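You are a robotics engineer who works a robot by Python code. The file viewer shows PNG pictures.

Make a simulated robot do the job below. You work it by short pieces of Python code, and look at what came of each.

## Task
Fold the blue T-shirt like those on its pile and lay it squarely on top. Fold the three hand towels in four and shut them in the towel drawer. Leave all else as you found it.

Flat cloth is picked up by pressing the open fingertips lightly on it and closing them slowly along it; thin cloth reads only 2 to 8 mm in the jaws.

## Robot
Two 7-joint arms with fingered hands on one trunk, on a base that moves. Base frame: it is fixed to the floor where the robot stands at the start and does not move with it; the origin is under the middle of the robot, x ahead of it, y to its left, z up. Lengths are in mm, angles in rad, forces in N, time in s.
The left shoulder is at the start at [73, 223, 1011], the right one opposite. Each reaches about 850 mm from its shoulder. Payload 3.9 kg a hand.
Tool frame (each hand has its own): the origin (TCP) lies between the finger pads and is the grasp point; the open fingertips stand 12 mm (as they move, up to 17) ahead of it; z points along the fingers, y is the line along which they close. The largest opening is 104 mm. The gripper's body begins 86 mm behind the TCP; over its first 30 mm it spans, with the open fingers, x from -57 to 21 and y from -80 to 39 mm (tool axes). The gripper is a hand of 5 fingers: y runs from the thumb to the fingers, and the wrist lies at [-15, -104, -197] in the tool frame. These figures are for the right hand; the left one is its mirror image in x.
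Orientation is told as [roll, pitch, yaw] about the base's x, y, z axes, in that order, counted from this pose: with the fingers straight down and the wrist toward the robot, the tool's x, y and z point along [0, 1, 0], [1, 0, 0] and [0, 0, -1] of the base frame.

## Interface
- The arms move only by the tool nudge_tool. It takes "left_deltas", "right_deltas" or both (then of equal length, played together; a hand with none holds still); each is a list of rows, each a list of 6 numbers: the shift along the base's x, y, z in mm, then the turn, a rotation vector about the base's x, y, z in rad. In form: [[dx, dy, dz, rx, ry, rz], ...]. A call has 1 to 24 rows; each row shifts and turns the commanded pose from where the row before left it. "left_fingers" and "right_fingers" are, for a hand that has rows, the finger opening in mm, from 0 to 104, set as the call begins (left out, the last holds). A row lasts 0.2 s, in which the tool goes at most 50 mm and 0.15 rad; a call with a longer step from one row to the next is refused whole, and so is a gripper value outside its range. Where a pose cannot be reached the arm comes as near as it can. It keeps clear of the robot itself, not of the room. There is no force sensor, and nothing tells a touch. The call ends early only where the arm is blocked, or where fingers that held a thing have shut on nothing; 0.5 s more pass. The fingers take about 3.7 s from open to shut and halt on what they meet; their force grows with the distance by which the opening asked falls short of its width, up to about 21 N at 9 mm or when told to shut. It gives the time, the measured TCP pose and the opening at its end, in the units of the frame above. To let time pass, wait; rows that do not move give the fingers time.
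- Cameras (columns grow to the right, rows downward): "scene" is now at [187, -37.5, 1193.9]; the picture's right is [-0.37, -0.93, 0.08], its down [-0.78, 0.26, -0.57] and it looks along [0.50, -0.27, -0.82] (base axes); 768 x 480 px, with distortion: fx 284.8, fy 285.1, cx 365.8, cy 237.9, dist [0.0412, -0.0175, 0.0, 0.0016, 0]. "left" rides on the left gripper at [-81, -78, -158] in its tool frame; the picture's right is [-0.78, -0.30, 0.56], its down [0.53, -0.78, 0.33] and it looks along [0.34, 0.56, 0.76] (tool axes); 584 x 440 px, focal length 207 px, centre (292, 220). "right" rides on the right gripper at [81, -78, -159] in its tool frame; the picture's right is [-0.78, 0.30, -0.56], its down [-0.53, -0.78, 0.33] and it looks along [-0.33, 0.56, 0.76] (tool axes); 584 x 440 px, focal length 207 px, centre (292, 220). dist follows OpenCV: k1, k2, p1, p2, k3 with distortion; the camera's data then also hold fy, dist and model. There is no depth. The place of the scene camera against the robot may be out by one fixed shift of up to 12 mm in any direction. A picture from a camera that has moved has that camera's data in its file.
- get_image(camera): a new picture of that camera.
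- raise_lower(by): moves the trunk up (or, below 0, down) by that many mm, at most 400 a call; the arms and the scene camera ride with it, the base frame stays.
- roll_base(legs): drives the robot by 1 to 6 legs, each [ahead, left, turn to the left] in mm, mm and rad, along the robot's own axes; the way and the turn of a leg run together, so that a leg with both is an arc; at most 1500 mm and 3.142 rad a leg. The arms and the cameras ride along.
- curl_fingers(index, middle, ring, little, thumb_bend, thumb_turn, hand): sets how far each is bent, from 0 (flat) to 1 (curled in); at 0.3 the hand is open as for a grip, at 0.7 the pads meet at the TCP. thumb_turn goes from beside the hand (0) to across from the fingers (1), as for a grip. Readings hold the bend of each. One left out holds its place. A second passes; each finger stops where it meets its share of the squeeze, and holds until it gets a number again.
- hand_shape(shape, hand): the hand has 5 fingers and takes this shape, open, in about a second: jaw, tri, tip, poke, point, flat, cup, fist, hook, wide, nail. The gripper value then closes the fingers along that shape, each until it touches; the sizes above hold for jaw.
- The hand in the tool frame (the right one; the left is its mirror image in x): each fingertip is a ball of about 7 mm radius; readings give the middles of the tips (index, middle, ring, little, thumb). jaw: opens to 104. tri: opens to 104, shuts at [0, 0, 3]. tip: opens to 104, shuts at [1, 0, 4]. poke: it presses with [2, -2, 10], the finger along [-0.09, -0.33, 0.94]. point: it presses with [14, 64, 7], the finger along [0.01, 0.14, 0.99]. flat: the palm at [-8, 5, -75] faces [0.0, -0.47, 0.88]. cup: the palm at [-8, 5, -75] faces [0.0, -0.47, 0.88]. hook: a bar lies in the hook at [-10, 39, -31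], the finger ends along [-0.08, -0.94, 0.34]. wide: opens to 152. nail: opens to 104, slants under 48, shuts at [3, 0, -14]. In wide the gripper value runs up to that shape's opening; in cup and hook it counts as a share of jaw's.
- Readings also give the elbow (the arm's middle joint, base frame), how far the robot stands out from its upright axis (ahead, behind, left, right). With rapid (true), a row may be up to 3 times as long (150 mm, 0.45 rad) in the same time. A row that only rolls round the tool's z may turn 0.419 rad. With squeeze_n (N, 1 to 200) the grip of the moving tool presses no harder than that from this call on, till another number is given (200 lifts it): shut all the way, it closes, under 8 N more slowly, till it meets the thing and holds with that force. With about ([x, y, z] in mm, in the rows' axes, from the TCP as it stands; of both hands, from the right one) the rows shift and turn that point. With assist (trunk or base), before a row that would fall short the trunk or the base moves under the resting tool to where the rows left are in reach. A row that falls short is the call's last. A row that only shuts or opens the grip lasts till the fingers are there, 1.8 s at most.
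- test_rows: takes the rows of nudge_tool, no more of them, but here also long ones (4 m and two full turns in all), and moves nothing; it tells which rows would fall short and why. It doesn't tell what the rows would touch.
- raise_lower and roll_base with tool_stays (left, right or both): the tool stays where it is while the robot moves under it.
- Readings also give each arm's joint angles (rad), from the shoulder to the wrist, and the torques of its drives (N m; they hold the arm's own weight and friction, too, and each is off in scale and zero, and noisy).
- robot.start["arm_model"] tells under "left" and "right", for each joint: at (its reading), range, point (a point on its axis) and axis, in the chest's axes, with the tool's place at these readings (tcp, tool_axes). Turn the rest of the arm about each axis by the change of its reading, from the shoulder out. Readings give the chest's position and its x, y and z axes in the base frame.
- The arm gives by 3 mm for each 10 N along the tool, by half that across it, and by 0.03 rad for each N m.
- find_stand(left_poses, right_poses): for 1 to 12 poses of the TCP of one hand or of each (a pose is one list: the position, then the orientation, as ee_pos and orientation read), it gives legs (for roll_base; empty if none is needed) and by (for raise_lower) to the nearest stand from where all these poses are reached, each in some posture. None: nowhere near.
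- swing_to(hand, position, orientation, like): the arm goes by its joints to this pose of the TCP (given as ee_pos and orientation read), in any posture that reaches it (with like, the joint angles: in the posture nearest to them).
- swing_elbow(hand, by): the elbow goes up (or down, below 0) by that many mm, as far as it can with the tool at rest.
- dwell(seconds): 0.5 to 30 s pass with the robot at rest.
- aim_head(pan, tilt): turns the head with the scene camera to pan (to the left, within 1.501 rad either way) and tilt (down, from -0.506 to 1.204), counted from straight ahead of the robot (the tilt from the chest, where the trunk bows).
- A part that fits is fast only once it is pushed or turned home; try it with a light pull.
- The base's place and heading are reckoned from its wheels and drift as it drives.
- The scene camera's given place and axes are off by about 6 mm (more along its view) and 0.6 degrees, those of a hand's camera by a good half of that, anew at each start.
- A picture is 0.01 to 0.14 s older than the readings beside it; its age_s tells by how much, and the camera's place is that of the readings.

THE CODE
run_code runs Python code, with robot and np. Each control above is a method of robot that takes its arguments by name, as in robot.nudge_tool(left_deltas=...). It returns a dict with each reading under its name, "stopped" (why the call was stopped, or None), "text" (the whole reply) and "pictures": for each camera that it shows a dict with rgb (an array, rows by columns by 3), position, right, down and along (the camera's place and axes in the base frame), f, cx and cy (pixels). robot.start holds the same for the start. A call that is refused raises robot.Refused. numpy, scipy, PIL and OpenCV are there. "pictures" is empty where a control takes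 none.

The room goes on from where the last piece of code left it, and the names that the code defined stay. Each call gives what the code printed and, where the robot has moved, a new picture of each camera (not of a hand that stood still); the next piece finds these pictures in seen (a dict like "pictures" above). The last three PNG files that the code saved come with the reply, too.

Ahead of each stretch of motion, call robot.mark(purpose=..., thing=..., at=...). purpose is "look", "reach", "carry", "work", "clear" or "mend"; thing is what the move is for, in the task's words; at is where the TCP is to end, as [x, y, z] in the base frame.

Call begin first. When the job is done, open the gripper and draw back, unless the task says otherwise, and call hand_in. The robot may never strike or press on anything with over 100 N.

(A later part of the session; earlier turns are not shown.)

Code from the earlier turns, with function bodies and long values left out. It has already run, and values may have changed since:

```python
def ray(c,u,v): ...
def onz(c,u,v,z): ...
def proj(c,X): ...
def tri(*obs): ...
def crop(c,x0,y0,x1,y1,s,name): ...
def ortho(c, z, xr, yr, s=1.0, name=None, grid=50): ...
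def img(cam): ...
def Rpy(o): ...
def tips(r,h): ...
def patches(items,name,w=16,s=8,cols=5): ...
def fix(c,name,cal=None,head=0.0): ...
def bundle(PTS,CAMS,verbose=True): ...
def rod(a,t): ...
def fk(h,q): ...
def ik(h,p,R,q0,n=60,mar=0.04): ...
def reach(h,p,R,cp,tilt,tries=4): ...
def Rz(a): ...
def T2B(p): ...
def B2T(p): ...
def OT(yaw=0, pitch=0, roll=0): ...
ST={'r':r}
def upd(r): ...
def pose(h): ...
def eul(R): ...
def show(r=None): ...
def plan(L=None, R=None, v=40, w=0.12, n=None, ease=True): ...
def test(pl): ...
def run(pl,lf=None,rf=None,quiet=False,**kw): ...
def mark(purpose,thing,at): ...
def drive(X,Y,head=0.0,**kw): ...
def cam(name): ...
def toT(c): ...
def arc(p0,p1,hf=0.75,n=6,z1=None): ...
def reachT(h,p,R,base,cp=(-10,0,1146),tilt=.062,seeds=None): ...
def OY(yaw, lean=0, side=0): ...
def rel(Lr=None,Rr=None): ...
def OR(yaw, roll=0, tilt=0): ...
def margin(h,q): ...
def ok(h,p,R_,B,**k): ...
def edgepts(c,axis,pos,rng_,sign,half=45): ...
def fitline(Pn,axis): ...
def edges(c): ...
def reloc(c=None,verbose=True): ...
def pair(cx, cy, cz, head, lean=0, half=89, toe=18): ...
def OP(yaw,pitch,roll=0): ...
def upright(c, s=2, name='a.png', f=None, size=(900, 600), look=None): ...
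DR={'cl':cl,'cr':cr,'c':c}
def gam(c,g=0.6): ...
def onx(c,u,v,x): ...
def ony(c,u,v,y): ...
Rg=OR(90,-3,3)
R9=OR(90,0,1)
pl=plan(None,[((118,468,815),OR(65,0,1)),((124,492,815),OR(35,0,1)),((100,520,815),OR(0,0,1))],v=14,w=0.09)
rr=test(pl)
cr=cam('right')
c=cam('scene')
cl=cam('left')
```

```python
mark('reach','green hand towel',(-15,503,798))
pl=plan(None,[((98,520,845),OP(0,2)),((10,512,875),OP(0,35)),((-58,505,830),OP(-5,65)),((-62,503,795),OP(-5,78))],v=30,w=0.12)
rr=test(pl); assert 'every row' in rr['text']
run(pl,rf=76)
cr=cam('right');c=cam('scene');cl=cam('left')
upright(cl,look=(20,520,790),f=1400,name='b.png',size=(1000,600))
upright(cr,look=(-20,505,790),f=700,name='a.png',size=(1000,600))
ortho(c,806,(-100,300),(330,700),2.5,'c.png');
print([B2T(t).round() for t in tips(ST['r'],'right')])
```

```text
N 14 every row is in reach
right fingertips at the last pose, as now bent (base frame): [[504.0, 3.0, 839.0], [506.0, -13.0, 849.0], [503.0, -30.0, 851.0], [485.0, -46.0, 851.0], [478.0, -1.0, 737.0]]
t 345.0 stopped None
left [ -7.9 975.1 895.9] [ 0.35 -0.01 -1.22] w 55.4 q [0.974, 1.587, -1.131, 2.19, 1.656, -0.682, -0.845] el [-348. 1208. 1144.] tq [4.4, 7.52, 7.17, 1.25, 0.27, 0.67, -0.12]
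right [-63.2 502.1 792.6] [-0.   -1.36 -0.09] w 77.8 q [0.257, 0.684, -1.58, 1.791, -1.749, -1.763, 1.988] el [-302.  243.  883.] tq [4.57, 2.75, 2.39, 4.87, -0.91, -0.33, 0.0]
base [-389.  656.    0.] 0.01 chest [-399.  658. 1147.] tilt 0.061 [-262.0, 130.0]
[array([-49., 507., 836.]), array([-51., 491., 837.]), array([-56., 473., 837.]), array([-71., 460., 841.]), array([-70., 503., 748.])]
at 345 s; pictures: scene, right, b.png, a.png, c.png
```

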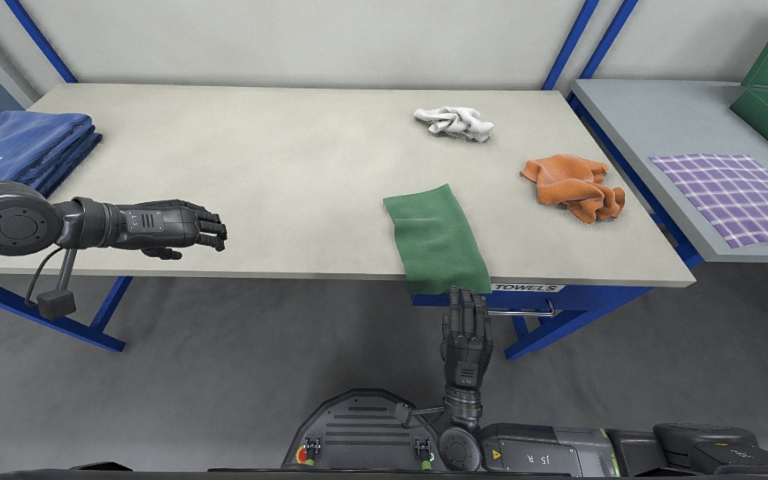

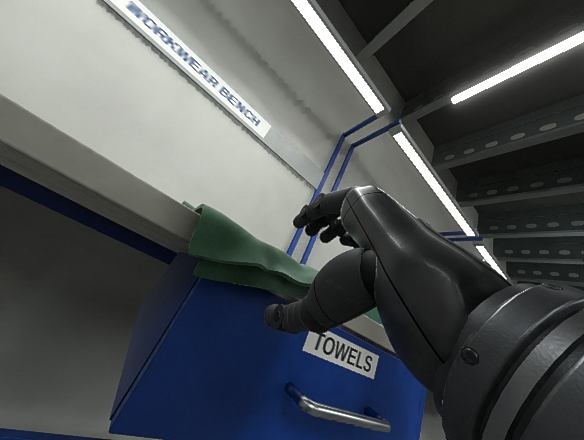

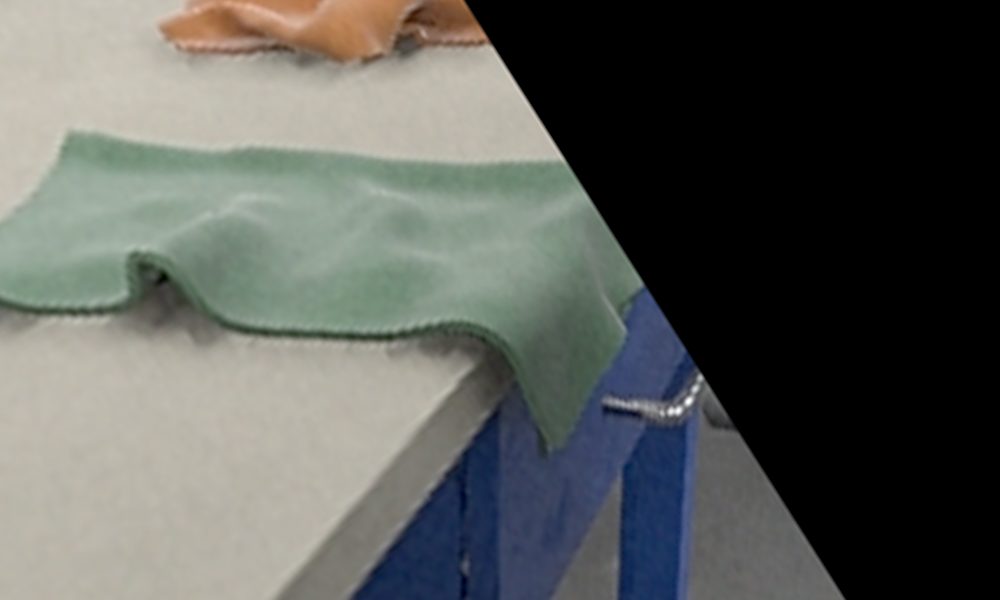

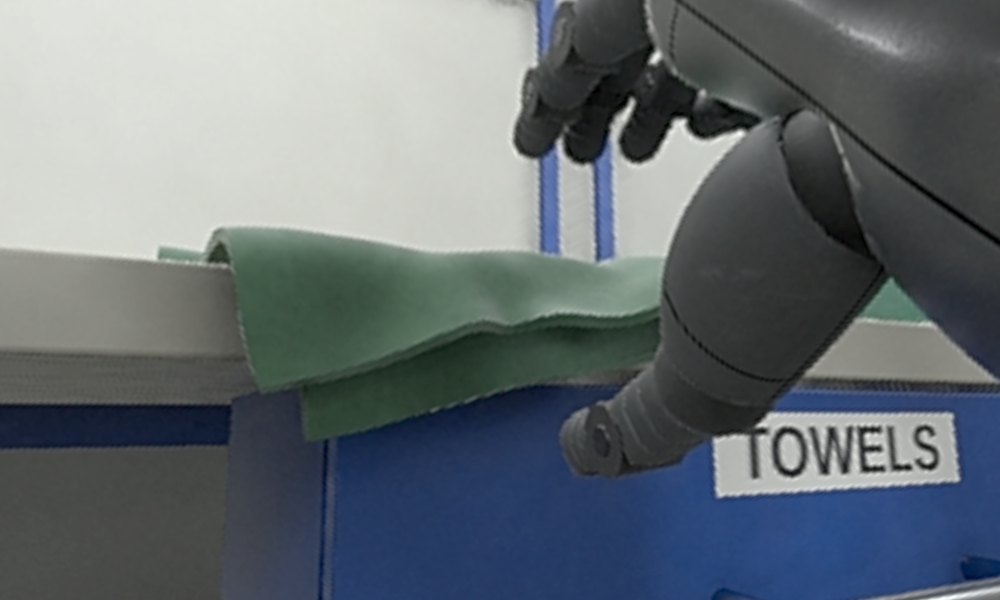

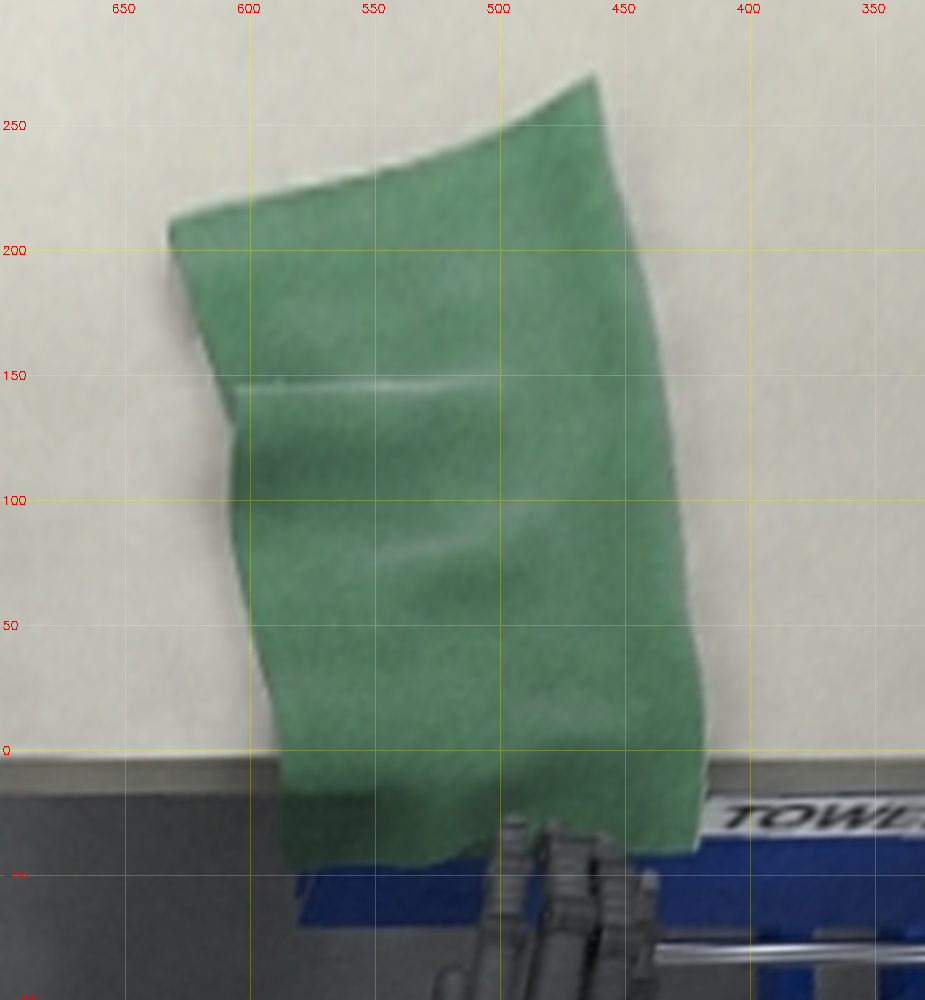

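```python
mark('reach','green hand towel',(-14,512,797))
Re=OP(4,78)
pl=plan(None,[((-30,510,792),Re),((-14,512,795),Re)],v=14)
rr=test(pl); assert 'every row' in rr['text']
run(pl,quiet=True)
run(rel(None,[[0,0,0.3]]*10+[[0,0,0]]*4),rf=0,quiet=True)
mark('work','green hand towel',(45,510,905))
pl=plan(None,[((-8,511,835),OP(4,72)),((12,510,872),OP(5,60)),((48,511,905),OP(8,42))],v=20)
rr=test(pl); assert 'every row' in rr['text']
run(pl)
cr=cam('right');c=cam('scene');cl=cam('left')
upright(cl,look=(80,520,840),f=1300,name='b.png',size=(1000,600))
upright(cr,look=(70,510,850),f=600,name='a.png',size=(1000,700))
ortho(c,806,(-100,300),(330,700),2.5,'c.png');
```

```text
N 5 every row is in reach
right fingertips at the last pose, as now bent (base frame): [[548.0, 23.0, 838.0], [552.0, 6.0, 839.0], [552.0, -11.0, 840.0], [542.0, -29.0, 843.0], [530.0, 13.0, 749.0]]
N 8 every row is in reach
right fingertips at the last pose, as now bent (base frame): [[610.0, 27.0, 907.0], [612.0, 13.0, 908.0], [608.0, -5.0, 906.0], [608.0, -21.0, 917.0], [597.0, 18.0, 897.0]]
t 354.9 stopped None
left [ -7.3 974.9 895.8] [ 0.35 -0.01 -1.22] w 55.4 q [0.976, 1.587, -1.131, 2.19, 1.658, -0.682, -0.845] el [-348. 1208. 1144.] tq [4.38, 7.34, 7.22, 0.87, 0.34, 0.61, -0.23]
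right [ 50.9 510.2 904.9] [-0.   -0.73  0.14] w 1.2 q [0.724, 0.991, -1.318, 2.421, -0.501, -1.241, 1.497] el [-228.  173.  994.] tq [9.0, 4.58, 5.08, 4.84, -1.03, 0.16, 0.04]
base [-389.  656.    0.] 0.01 chest [-398.  658. 1147.] tilt 0.062 [-262.0, 130.0]
at 355 s; pictures: scene, right, b.png, a.png, c.png
```

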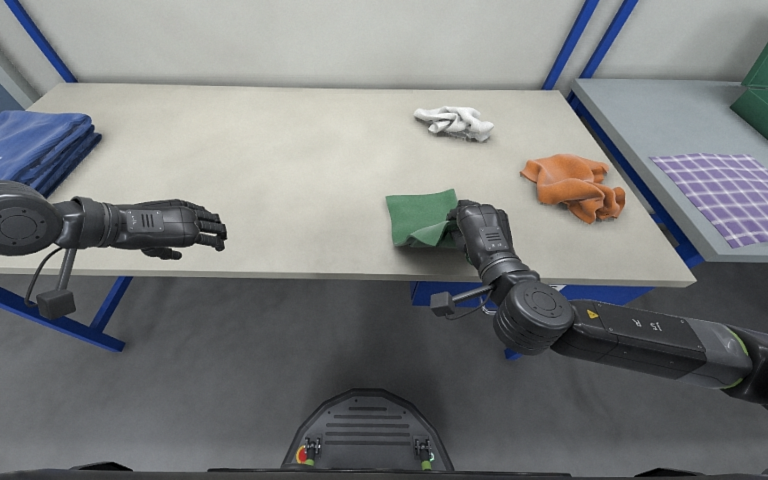

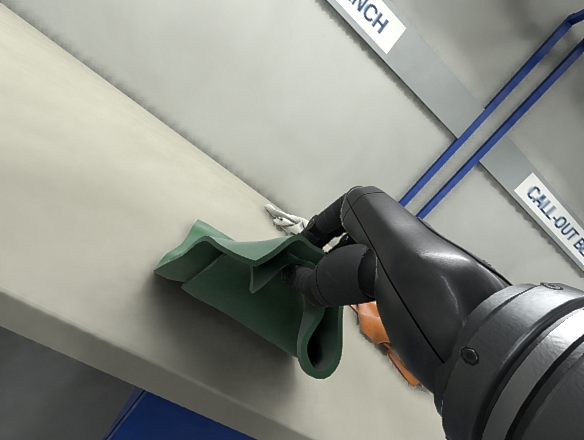

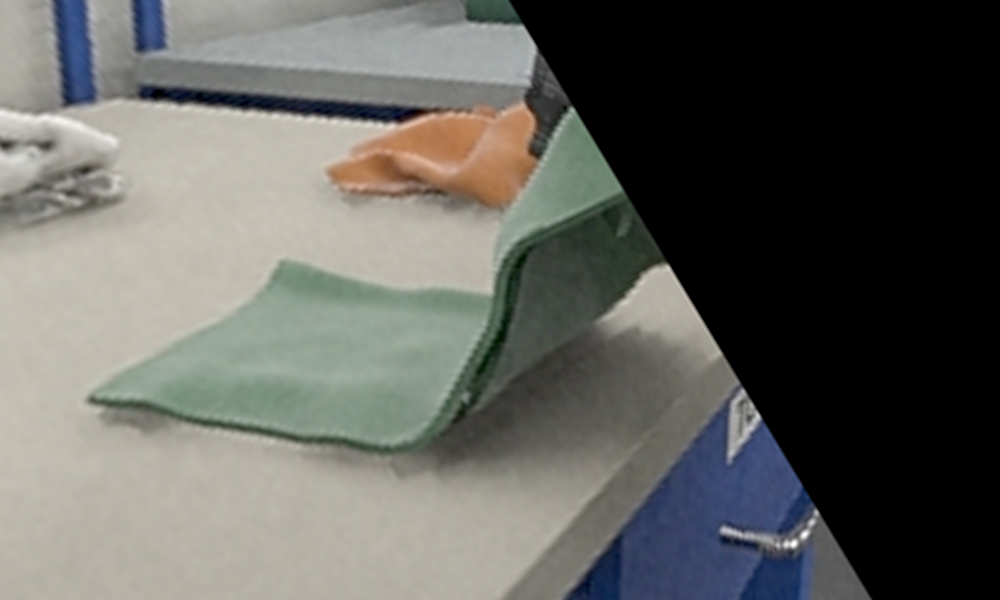

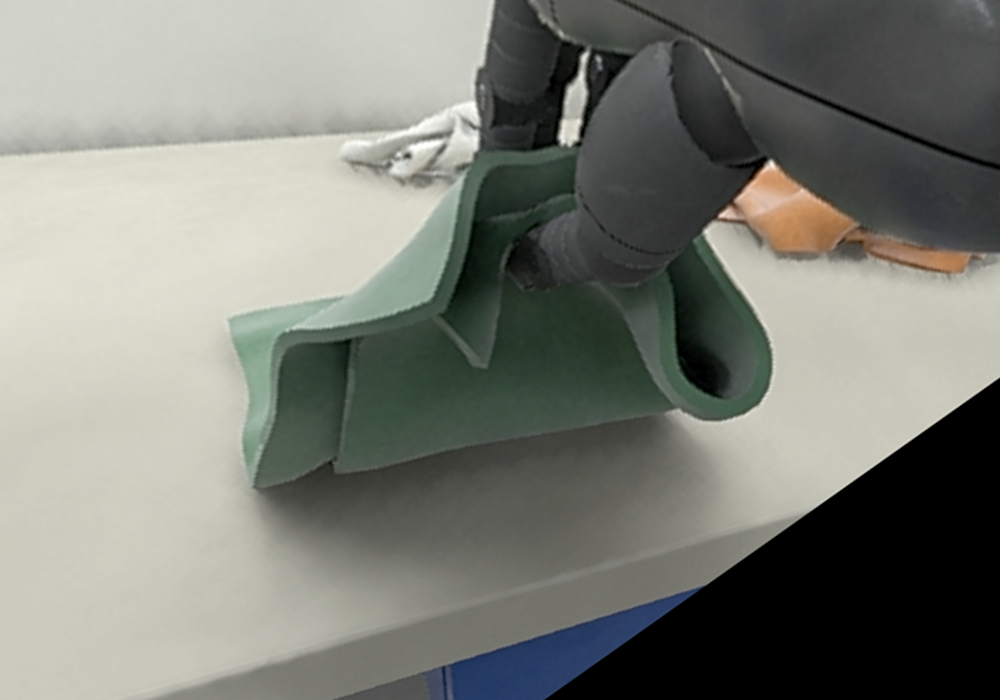

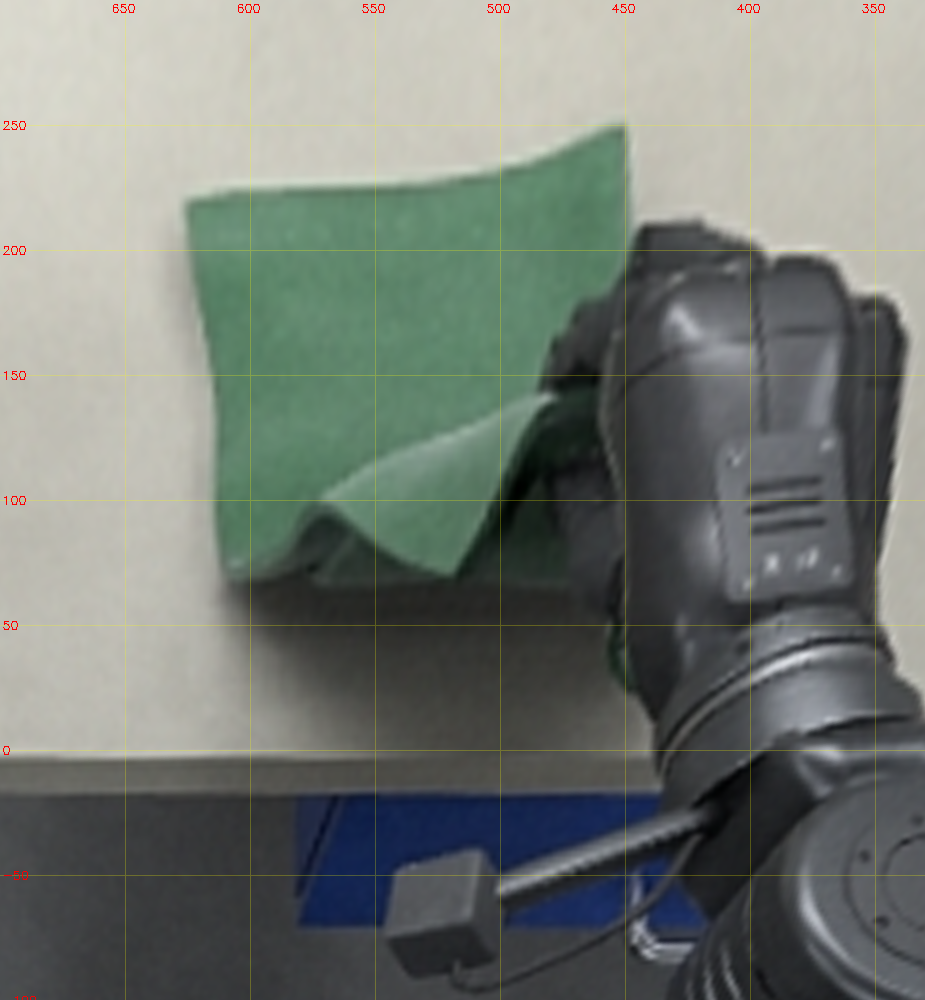

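```python
mark('work','green hand towel',(182,540,848))
pl=plan(None,[((95,520,918),OP(8,12)),((148,533,892),OP(8,-18)),((182,540,850),OP(8,-36))],v=20,w=0.11)
rr=test(pl); assert 'every row' in rr['text']
run(pl)
cr=cam('right');c=cam('scene');cl=cam('left')
upright(cl,look=(140,540,830),f=1300,name='b.png',size=(1000,600))
upright(cr,look=(150,540,820),f=700,name='a.png',size=(1000,700))
ortho(c,815,(0,300),(330,700),2.5,'c.png');
```

```text
N 15 every row is in reach
right fingertips at the last pose, as now bent (base frame): [[730.0, 73.0, 840.0], [734.0, 60.0, 841.0], [736.0, 43.0, 851.0], [749.0, 31.0, 856.0], [719.0, 66.0, 852.0]]
t 359.3 stopped None
left [ -6.3 975.4 895.2] [ 0.35 -0.01 -1.22] w 55.4 q [0.976, 1.588, -1.129, 2.192, 1.656, -0.684, -0.841] el [-349. 1208. 1143.] tq [3.87, 7.29, 7.39, 1.07, 0.29, 0.64, -0.15]
right [182.  540.5 848.9] [-0.    0.63  0.14] w 1.1 q [1.353, 0.26, -1.21, 0.92, 1.173, -1.611, 0.469] el [ -44.  371. 1062.] tq [19.52, 0.31, 5.25, 2.98, 0.09, -0.01, 0.1]
base [-389.  656.    0.] 0.01 chest [-396.  659. 1146.] tilt 0.064 [-262.0, 130.0]
at 359 s; pictures: scene, right, b.png, a.png, c.png
```

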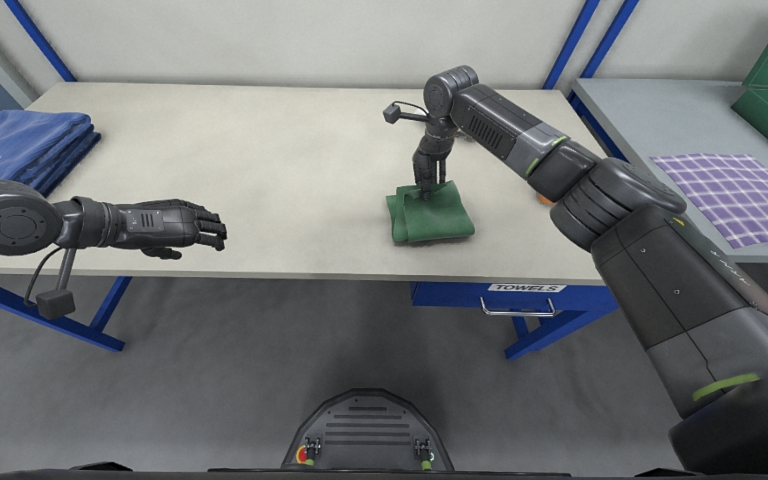

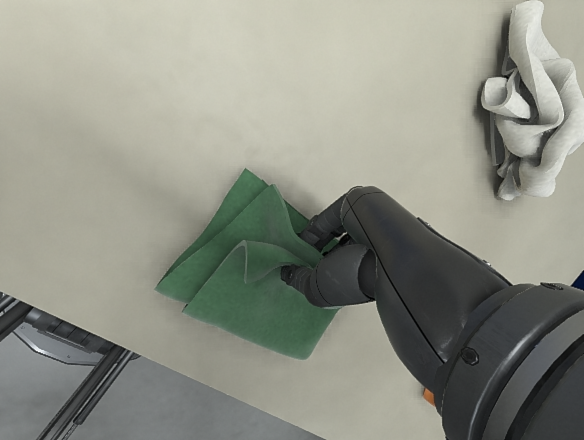

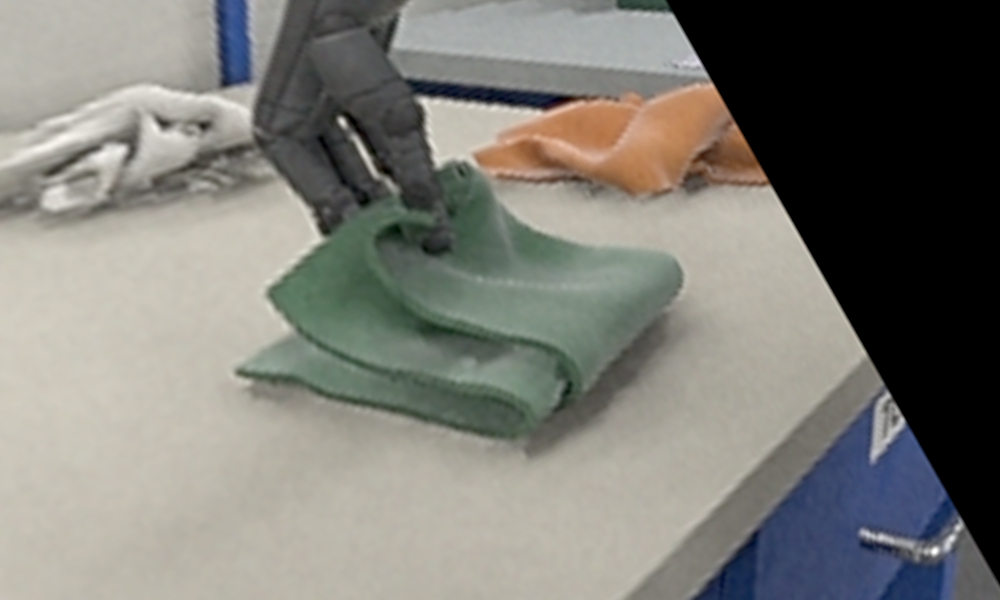

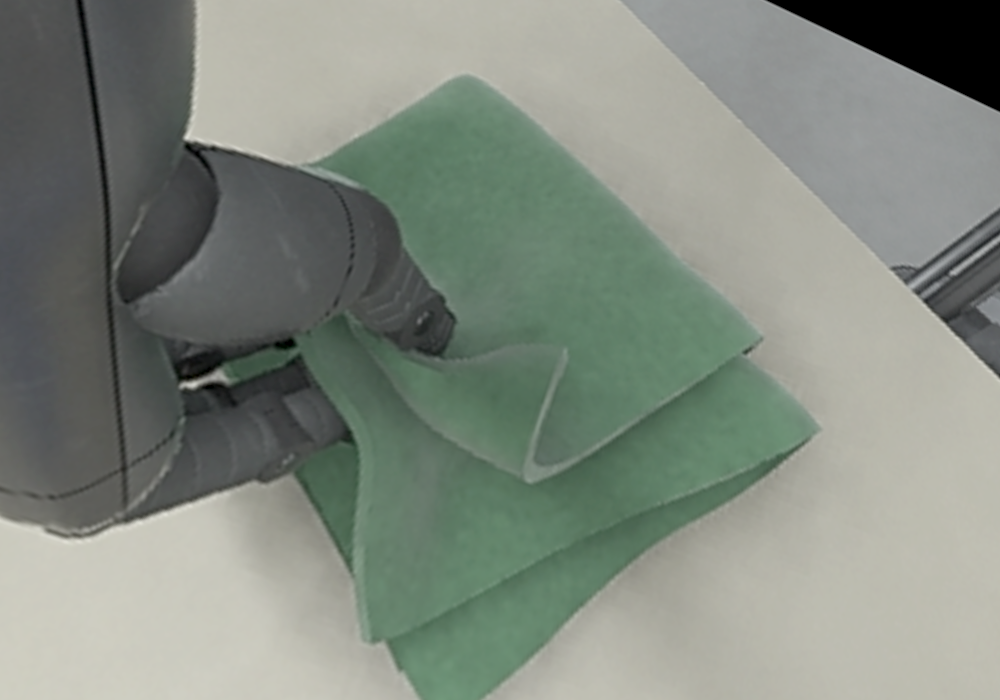

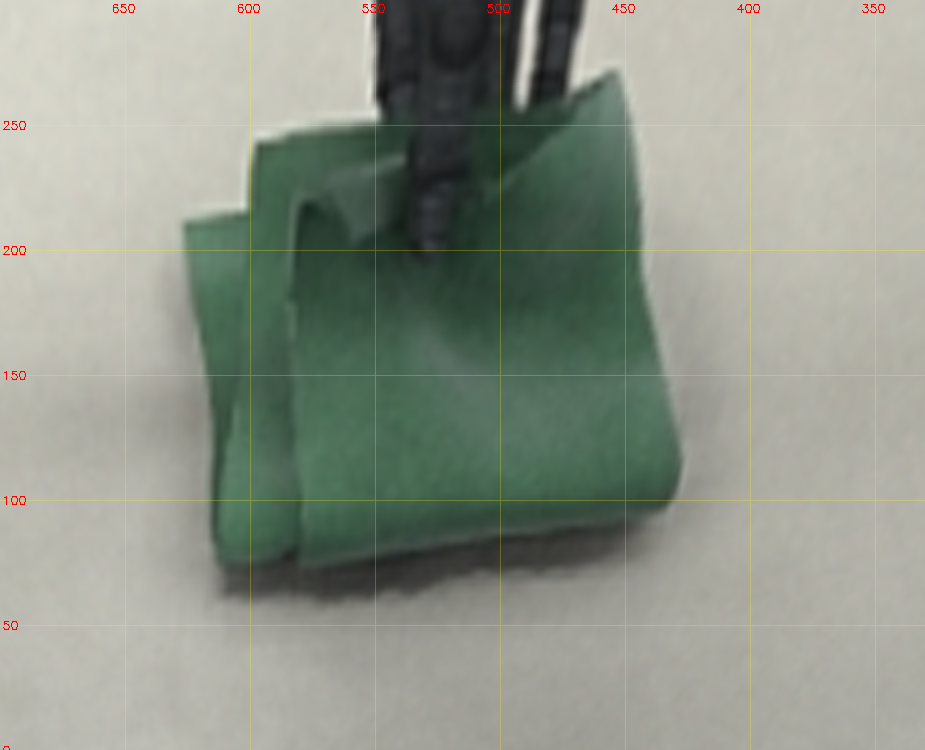

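```python
Rl=OP(9,-36)
mark('work','green hand towel',(181,554,848))
run(plan(None,[((181,554,848),Rl)],v=8),quiet=True)
mark('clear','green hand towel',(245,562,890))
run(rel(None,[[0.5,0,0.3]]*6),rf=38,quiet=True)
pl=plan(None,[((210,558,853),OP(9,-30)),((242,562,862),OP(9,-18)),((250,560,905),OP(9,-5))],v=16)
rr=test(pl); assert 'every row' in rr['text']
run(pl)
cr=cam('right');c=cam('scene');cl=cam('left')
upright(cl,look=(140,540,820),f=1500,name='b.png',size=(1000,600))
upright(cr,look=(150,540,820),f=800,name='a.png',size=(1000,700))
ortho(c,818,(0,300),(330,700),2.5,'c.png');
```

```text
N 8 every row is in reach
right fingertips at the last pose, as now bent (base frame): [[814.0, 111.0, 899.0], [819.0, 94.0, 899.0], [824.0, 79.0, 902.0], [832.0, 65.0, 915.0], [765.0, 89.0, 905.0]]
t 364.4 stopped None
left [ -6.3 975.4 895.2] [ 0.35 -0.01 -1.22] w 55.4 q [0.974, 1.587, -1.131, 2.19, 1.655, -0.681, -0.843] el [-348. 1208. 1144.] tq [4.62, 7.05, 7.01, 0.94, 0.26, 0.6, -0.19]
right [249.8 560.  905.1] [-0.    0.09  0.16] w 38.5 q [1.361, 0.401, -1.211, 1.271, 0.915, -1.281, 0.67] el [ -56.  326. 1070.] tq [19.97, -0.18, 6.93, 2.48, -0.28, 0.46, -0.02]
base [-389.  656.    0.] 0.01 chest [-397.  658. 1147.] tilt 0.062 [-262.0, 130.0]
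at 364 s; pictures: scene, right, b.png, a.png, c.png
```

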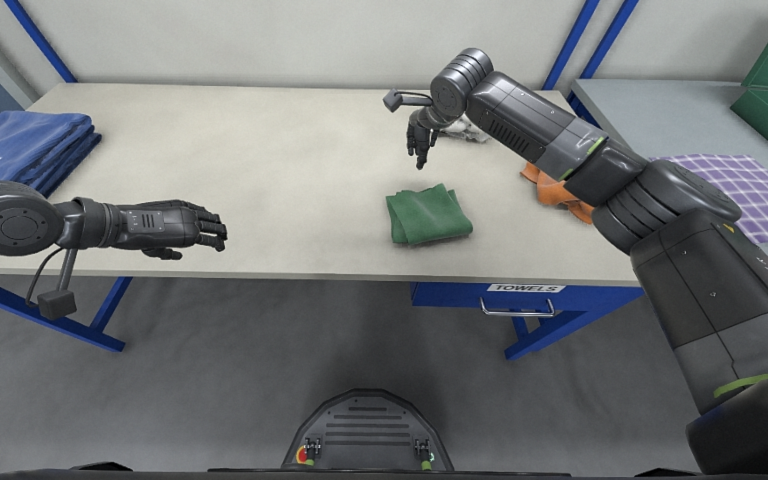

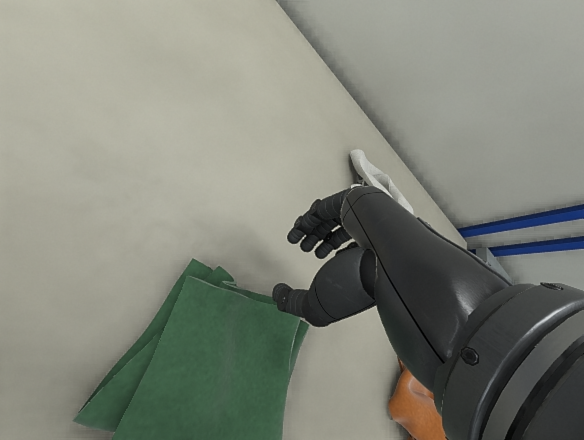

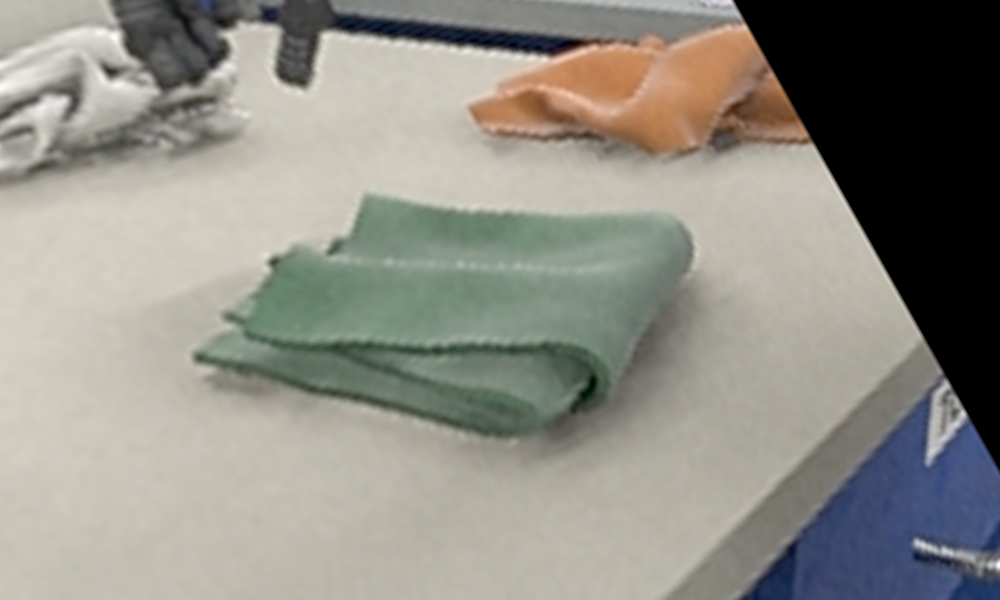

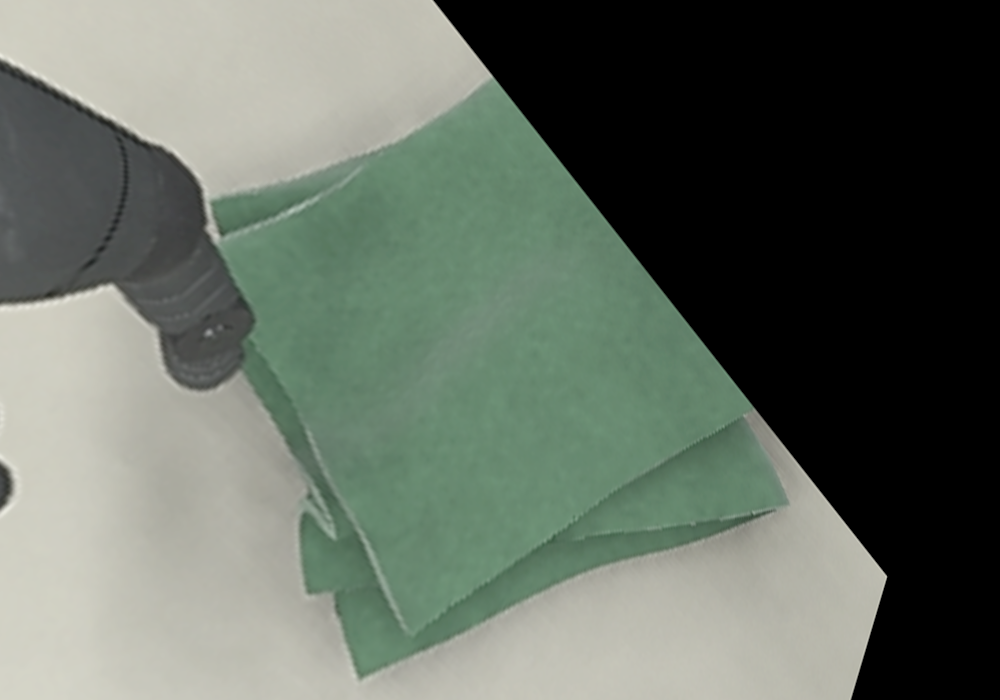

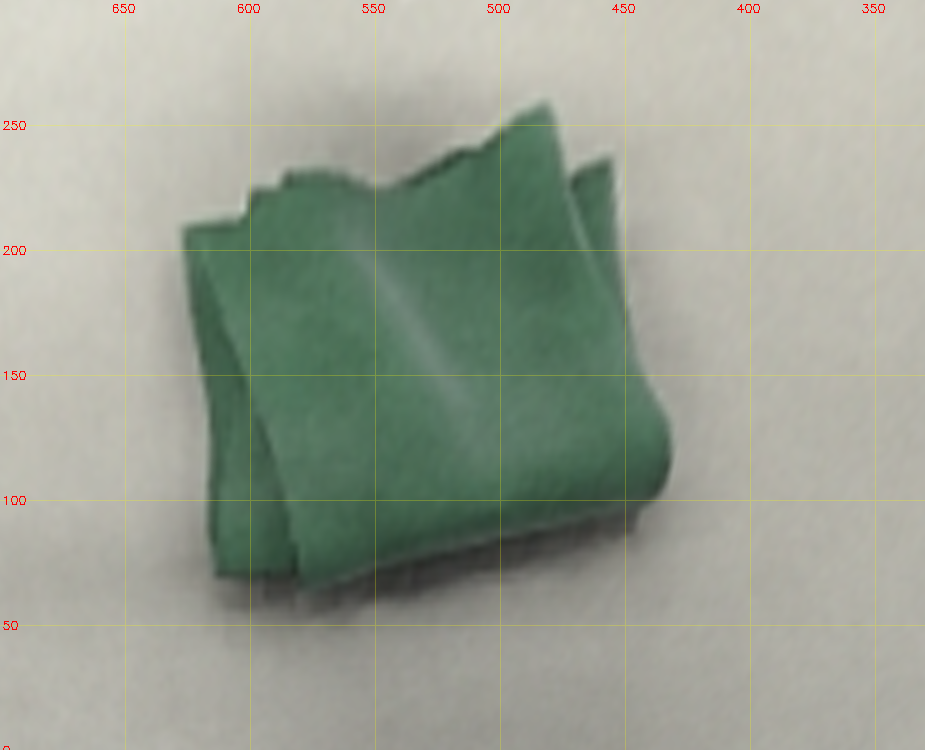

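```python
O1={'c':c,'cl':cl,'cr':cr}
c0=DR['c']
crop(c0,440,140,560,230,10,'a.png')
upright(cl,look=(270,150,820),f=3500,name='b.png',size=(1200,600))
crop(c0,345,95,440,150,12,'c.png')
```

```text
at 364 s; pictures: a.png, b.png, c.png
```

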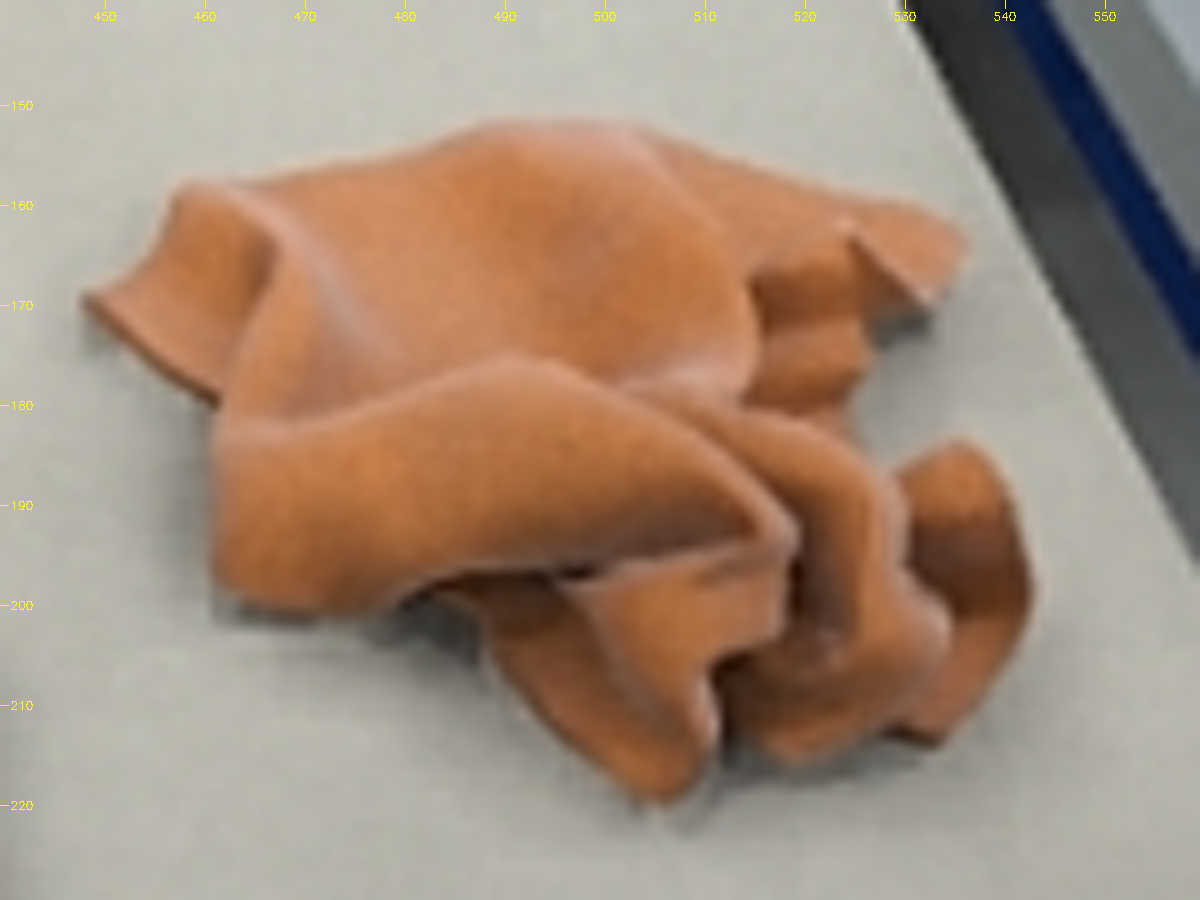

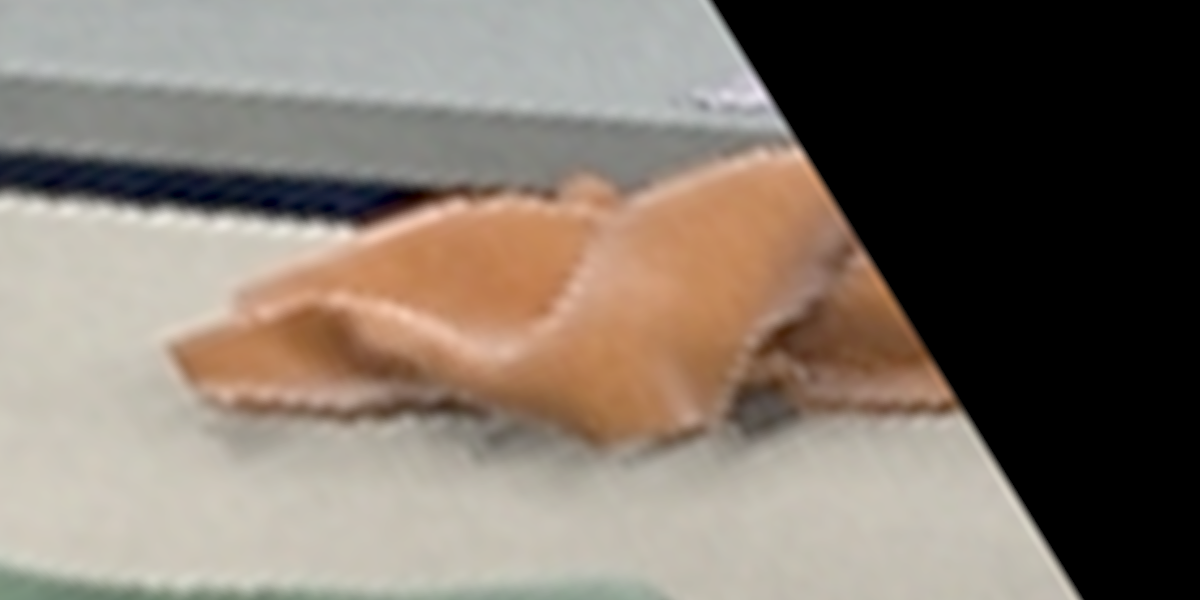

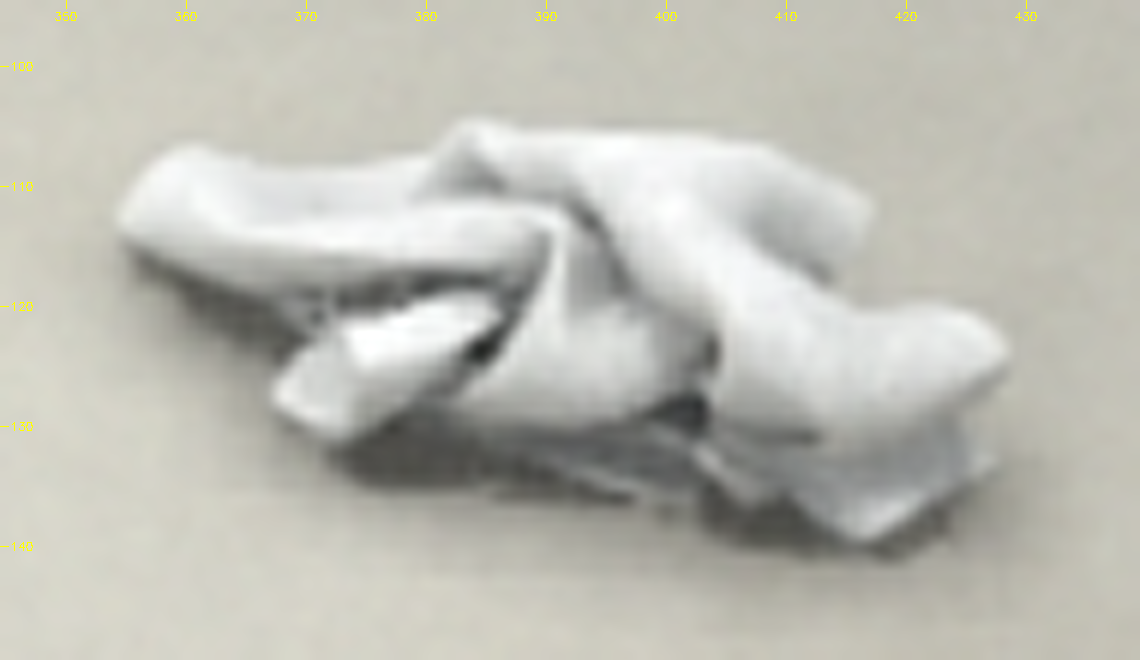

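```python
mark('reach','orange hand towel',(250,275,960))
pl=plan([((151,781,960),OP(-20,10))],[((171,521,960),OP(20,10))],v=35)
rr=test(pl); assert 'every row' in rr['text']
run(pl,lf=50,rf=50,quiet=True)
drive(-290,150,0)
c=reloc();cl=cam('left');cr=cam('right')
ortho(c,815,(100,450),(-30,320),3,'a.png')
ortho(cl,815,(100,450),(-30,320),3,'b.png')
ortho(cr,815,(100,450),(-30,320),3,'c.png');
```

```text
N 9 every row is in reach
left fingertips at the last pose, as now bent (base frame): [[696.0, 289.0, 962.0], [699.0, 305.0, 962.0], [702.0, 322.0, 966.0], [705.0, 336.0, 978.0], [629.0, 309.0, 951.0]]
right fingertips at the last pose, as now bent (base frame): [[739.0, 66.0, 961.0], [747.0, 50.0, 961.0], [755.0, 37.0, 964.0], [761.0, 22.0, 977.0], [696.0, 36.0, 952.0]]
t 370.3 stopped None
left [253.7 271.8 960.5] [ 0.   -0.17 -0.36] w 49.8 q [1.211, 0.733, -1.058, 1.946, 0.81, -1.258, 0.735] el [ -22.  582. 1049.] tq [10.83, 2.0, 8.1, 1.69, -0.55, 0.55, -0.19]
right [273.3  12.3 959.7] [ 0.01 -0.18  0.34] w 48.4 q [1.285, 0.792, -1.145, 1.888, 0.864, -1.168, 0.737] el [ -20. -292. 1070.] tq [14.85, 1.65, 6.98, 1.4, -0.53, 0.7, 0.01]
base [-283.  150.    0.] 0.011 chest [-294.  150. 1147.] tilt 0.064 [-262.0, 130.0]
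edges (array([-0.004,  1.87 ]), 76, (np.float64(20.0), np.float64(770.0))) None (array([ 0.006, -5.223]), 122, (np.float64(10.0), np.float64(736.0)))
shift [ 1.9 -6.2  0. ] 0.0036
at 370 s; pictures: scene, right, left, a.png, b.png, c.png
```

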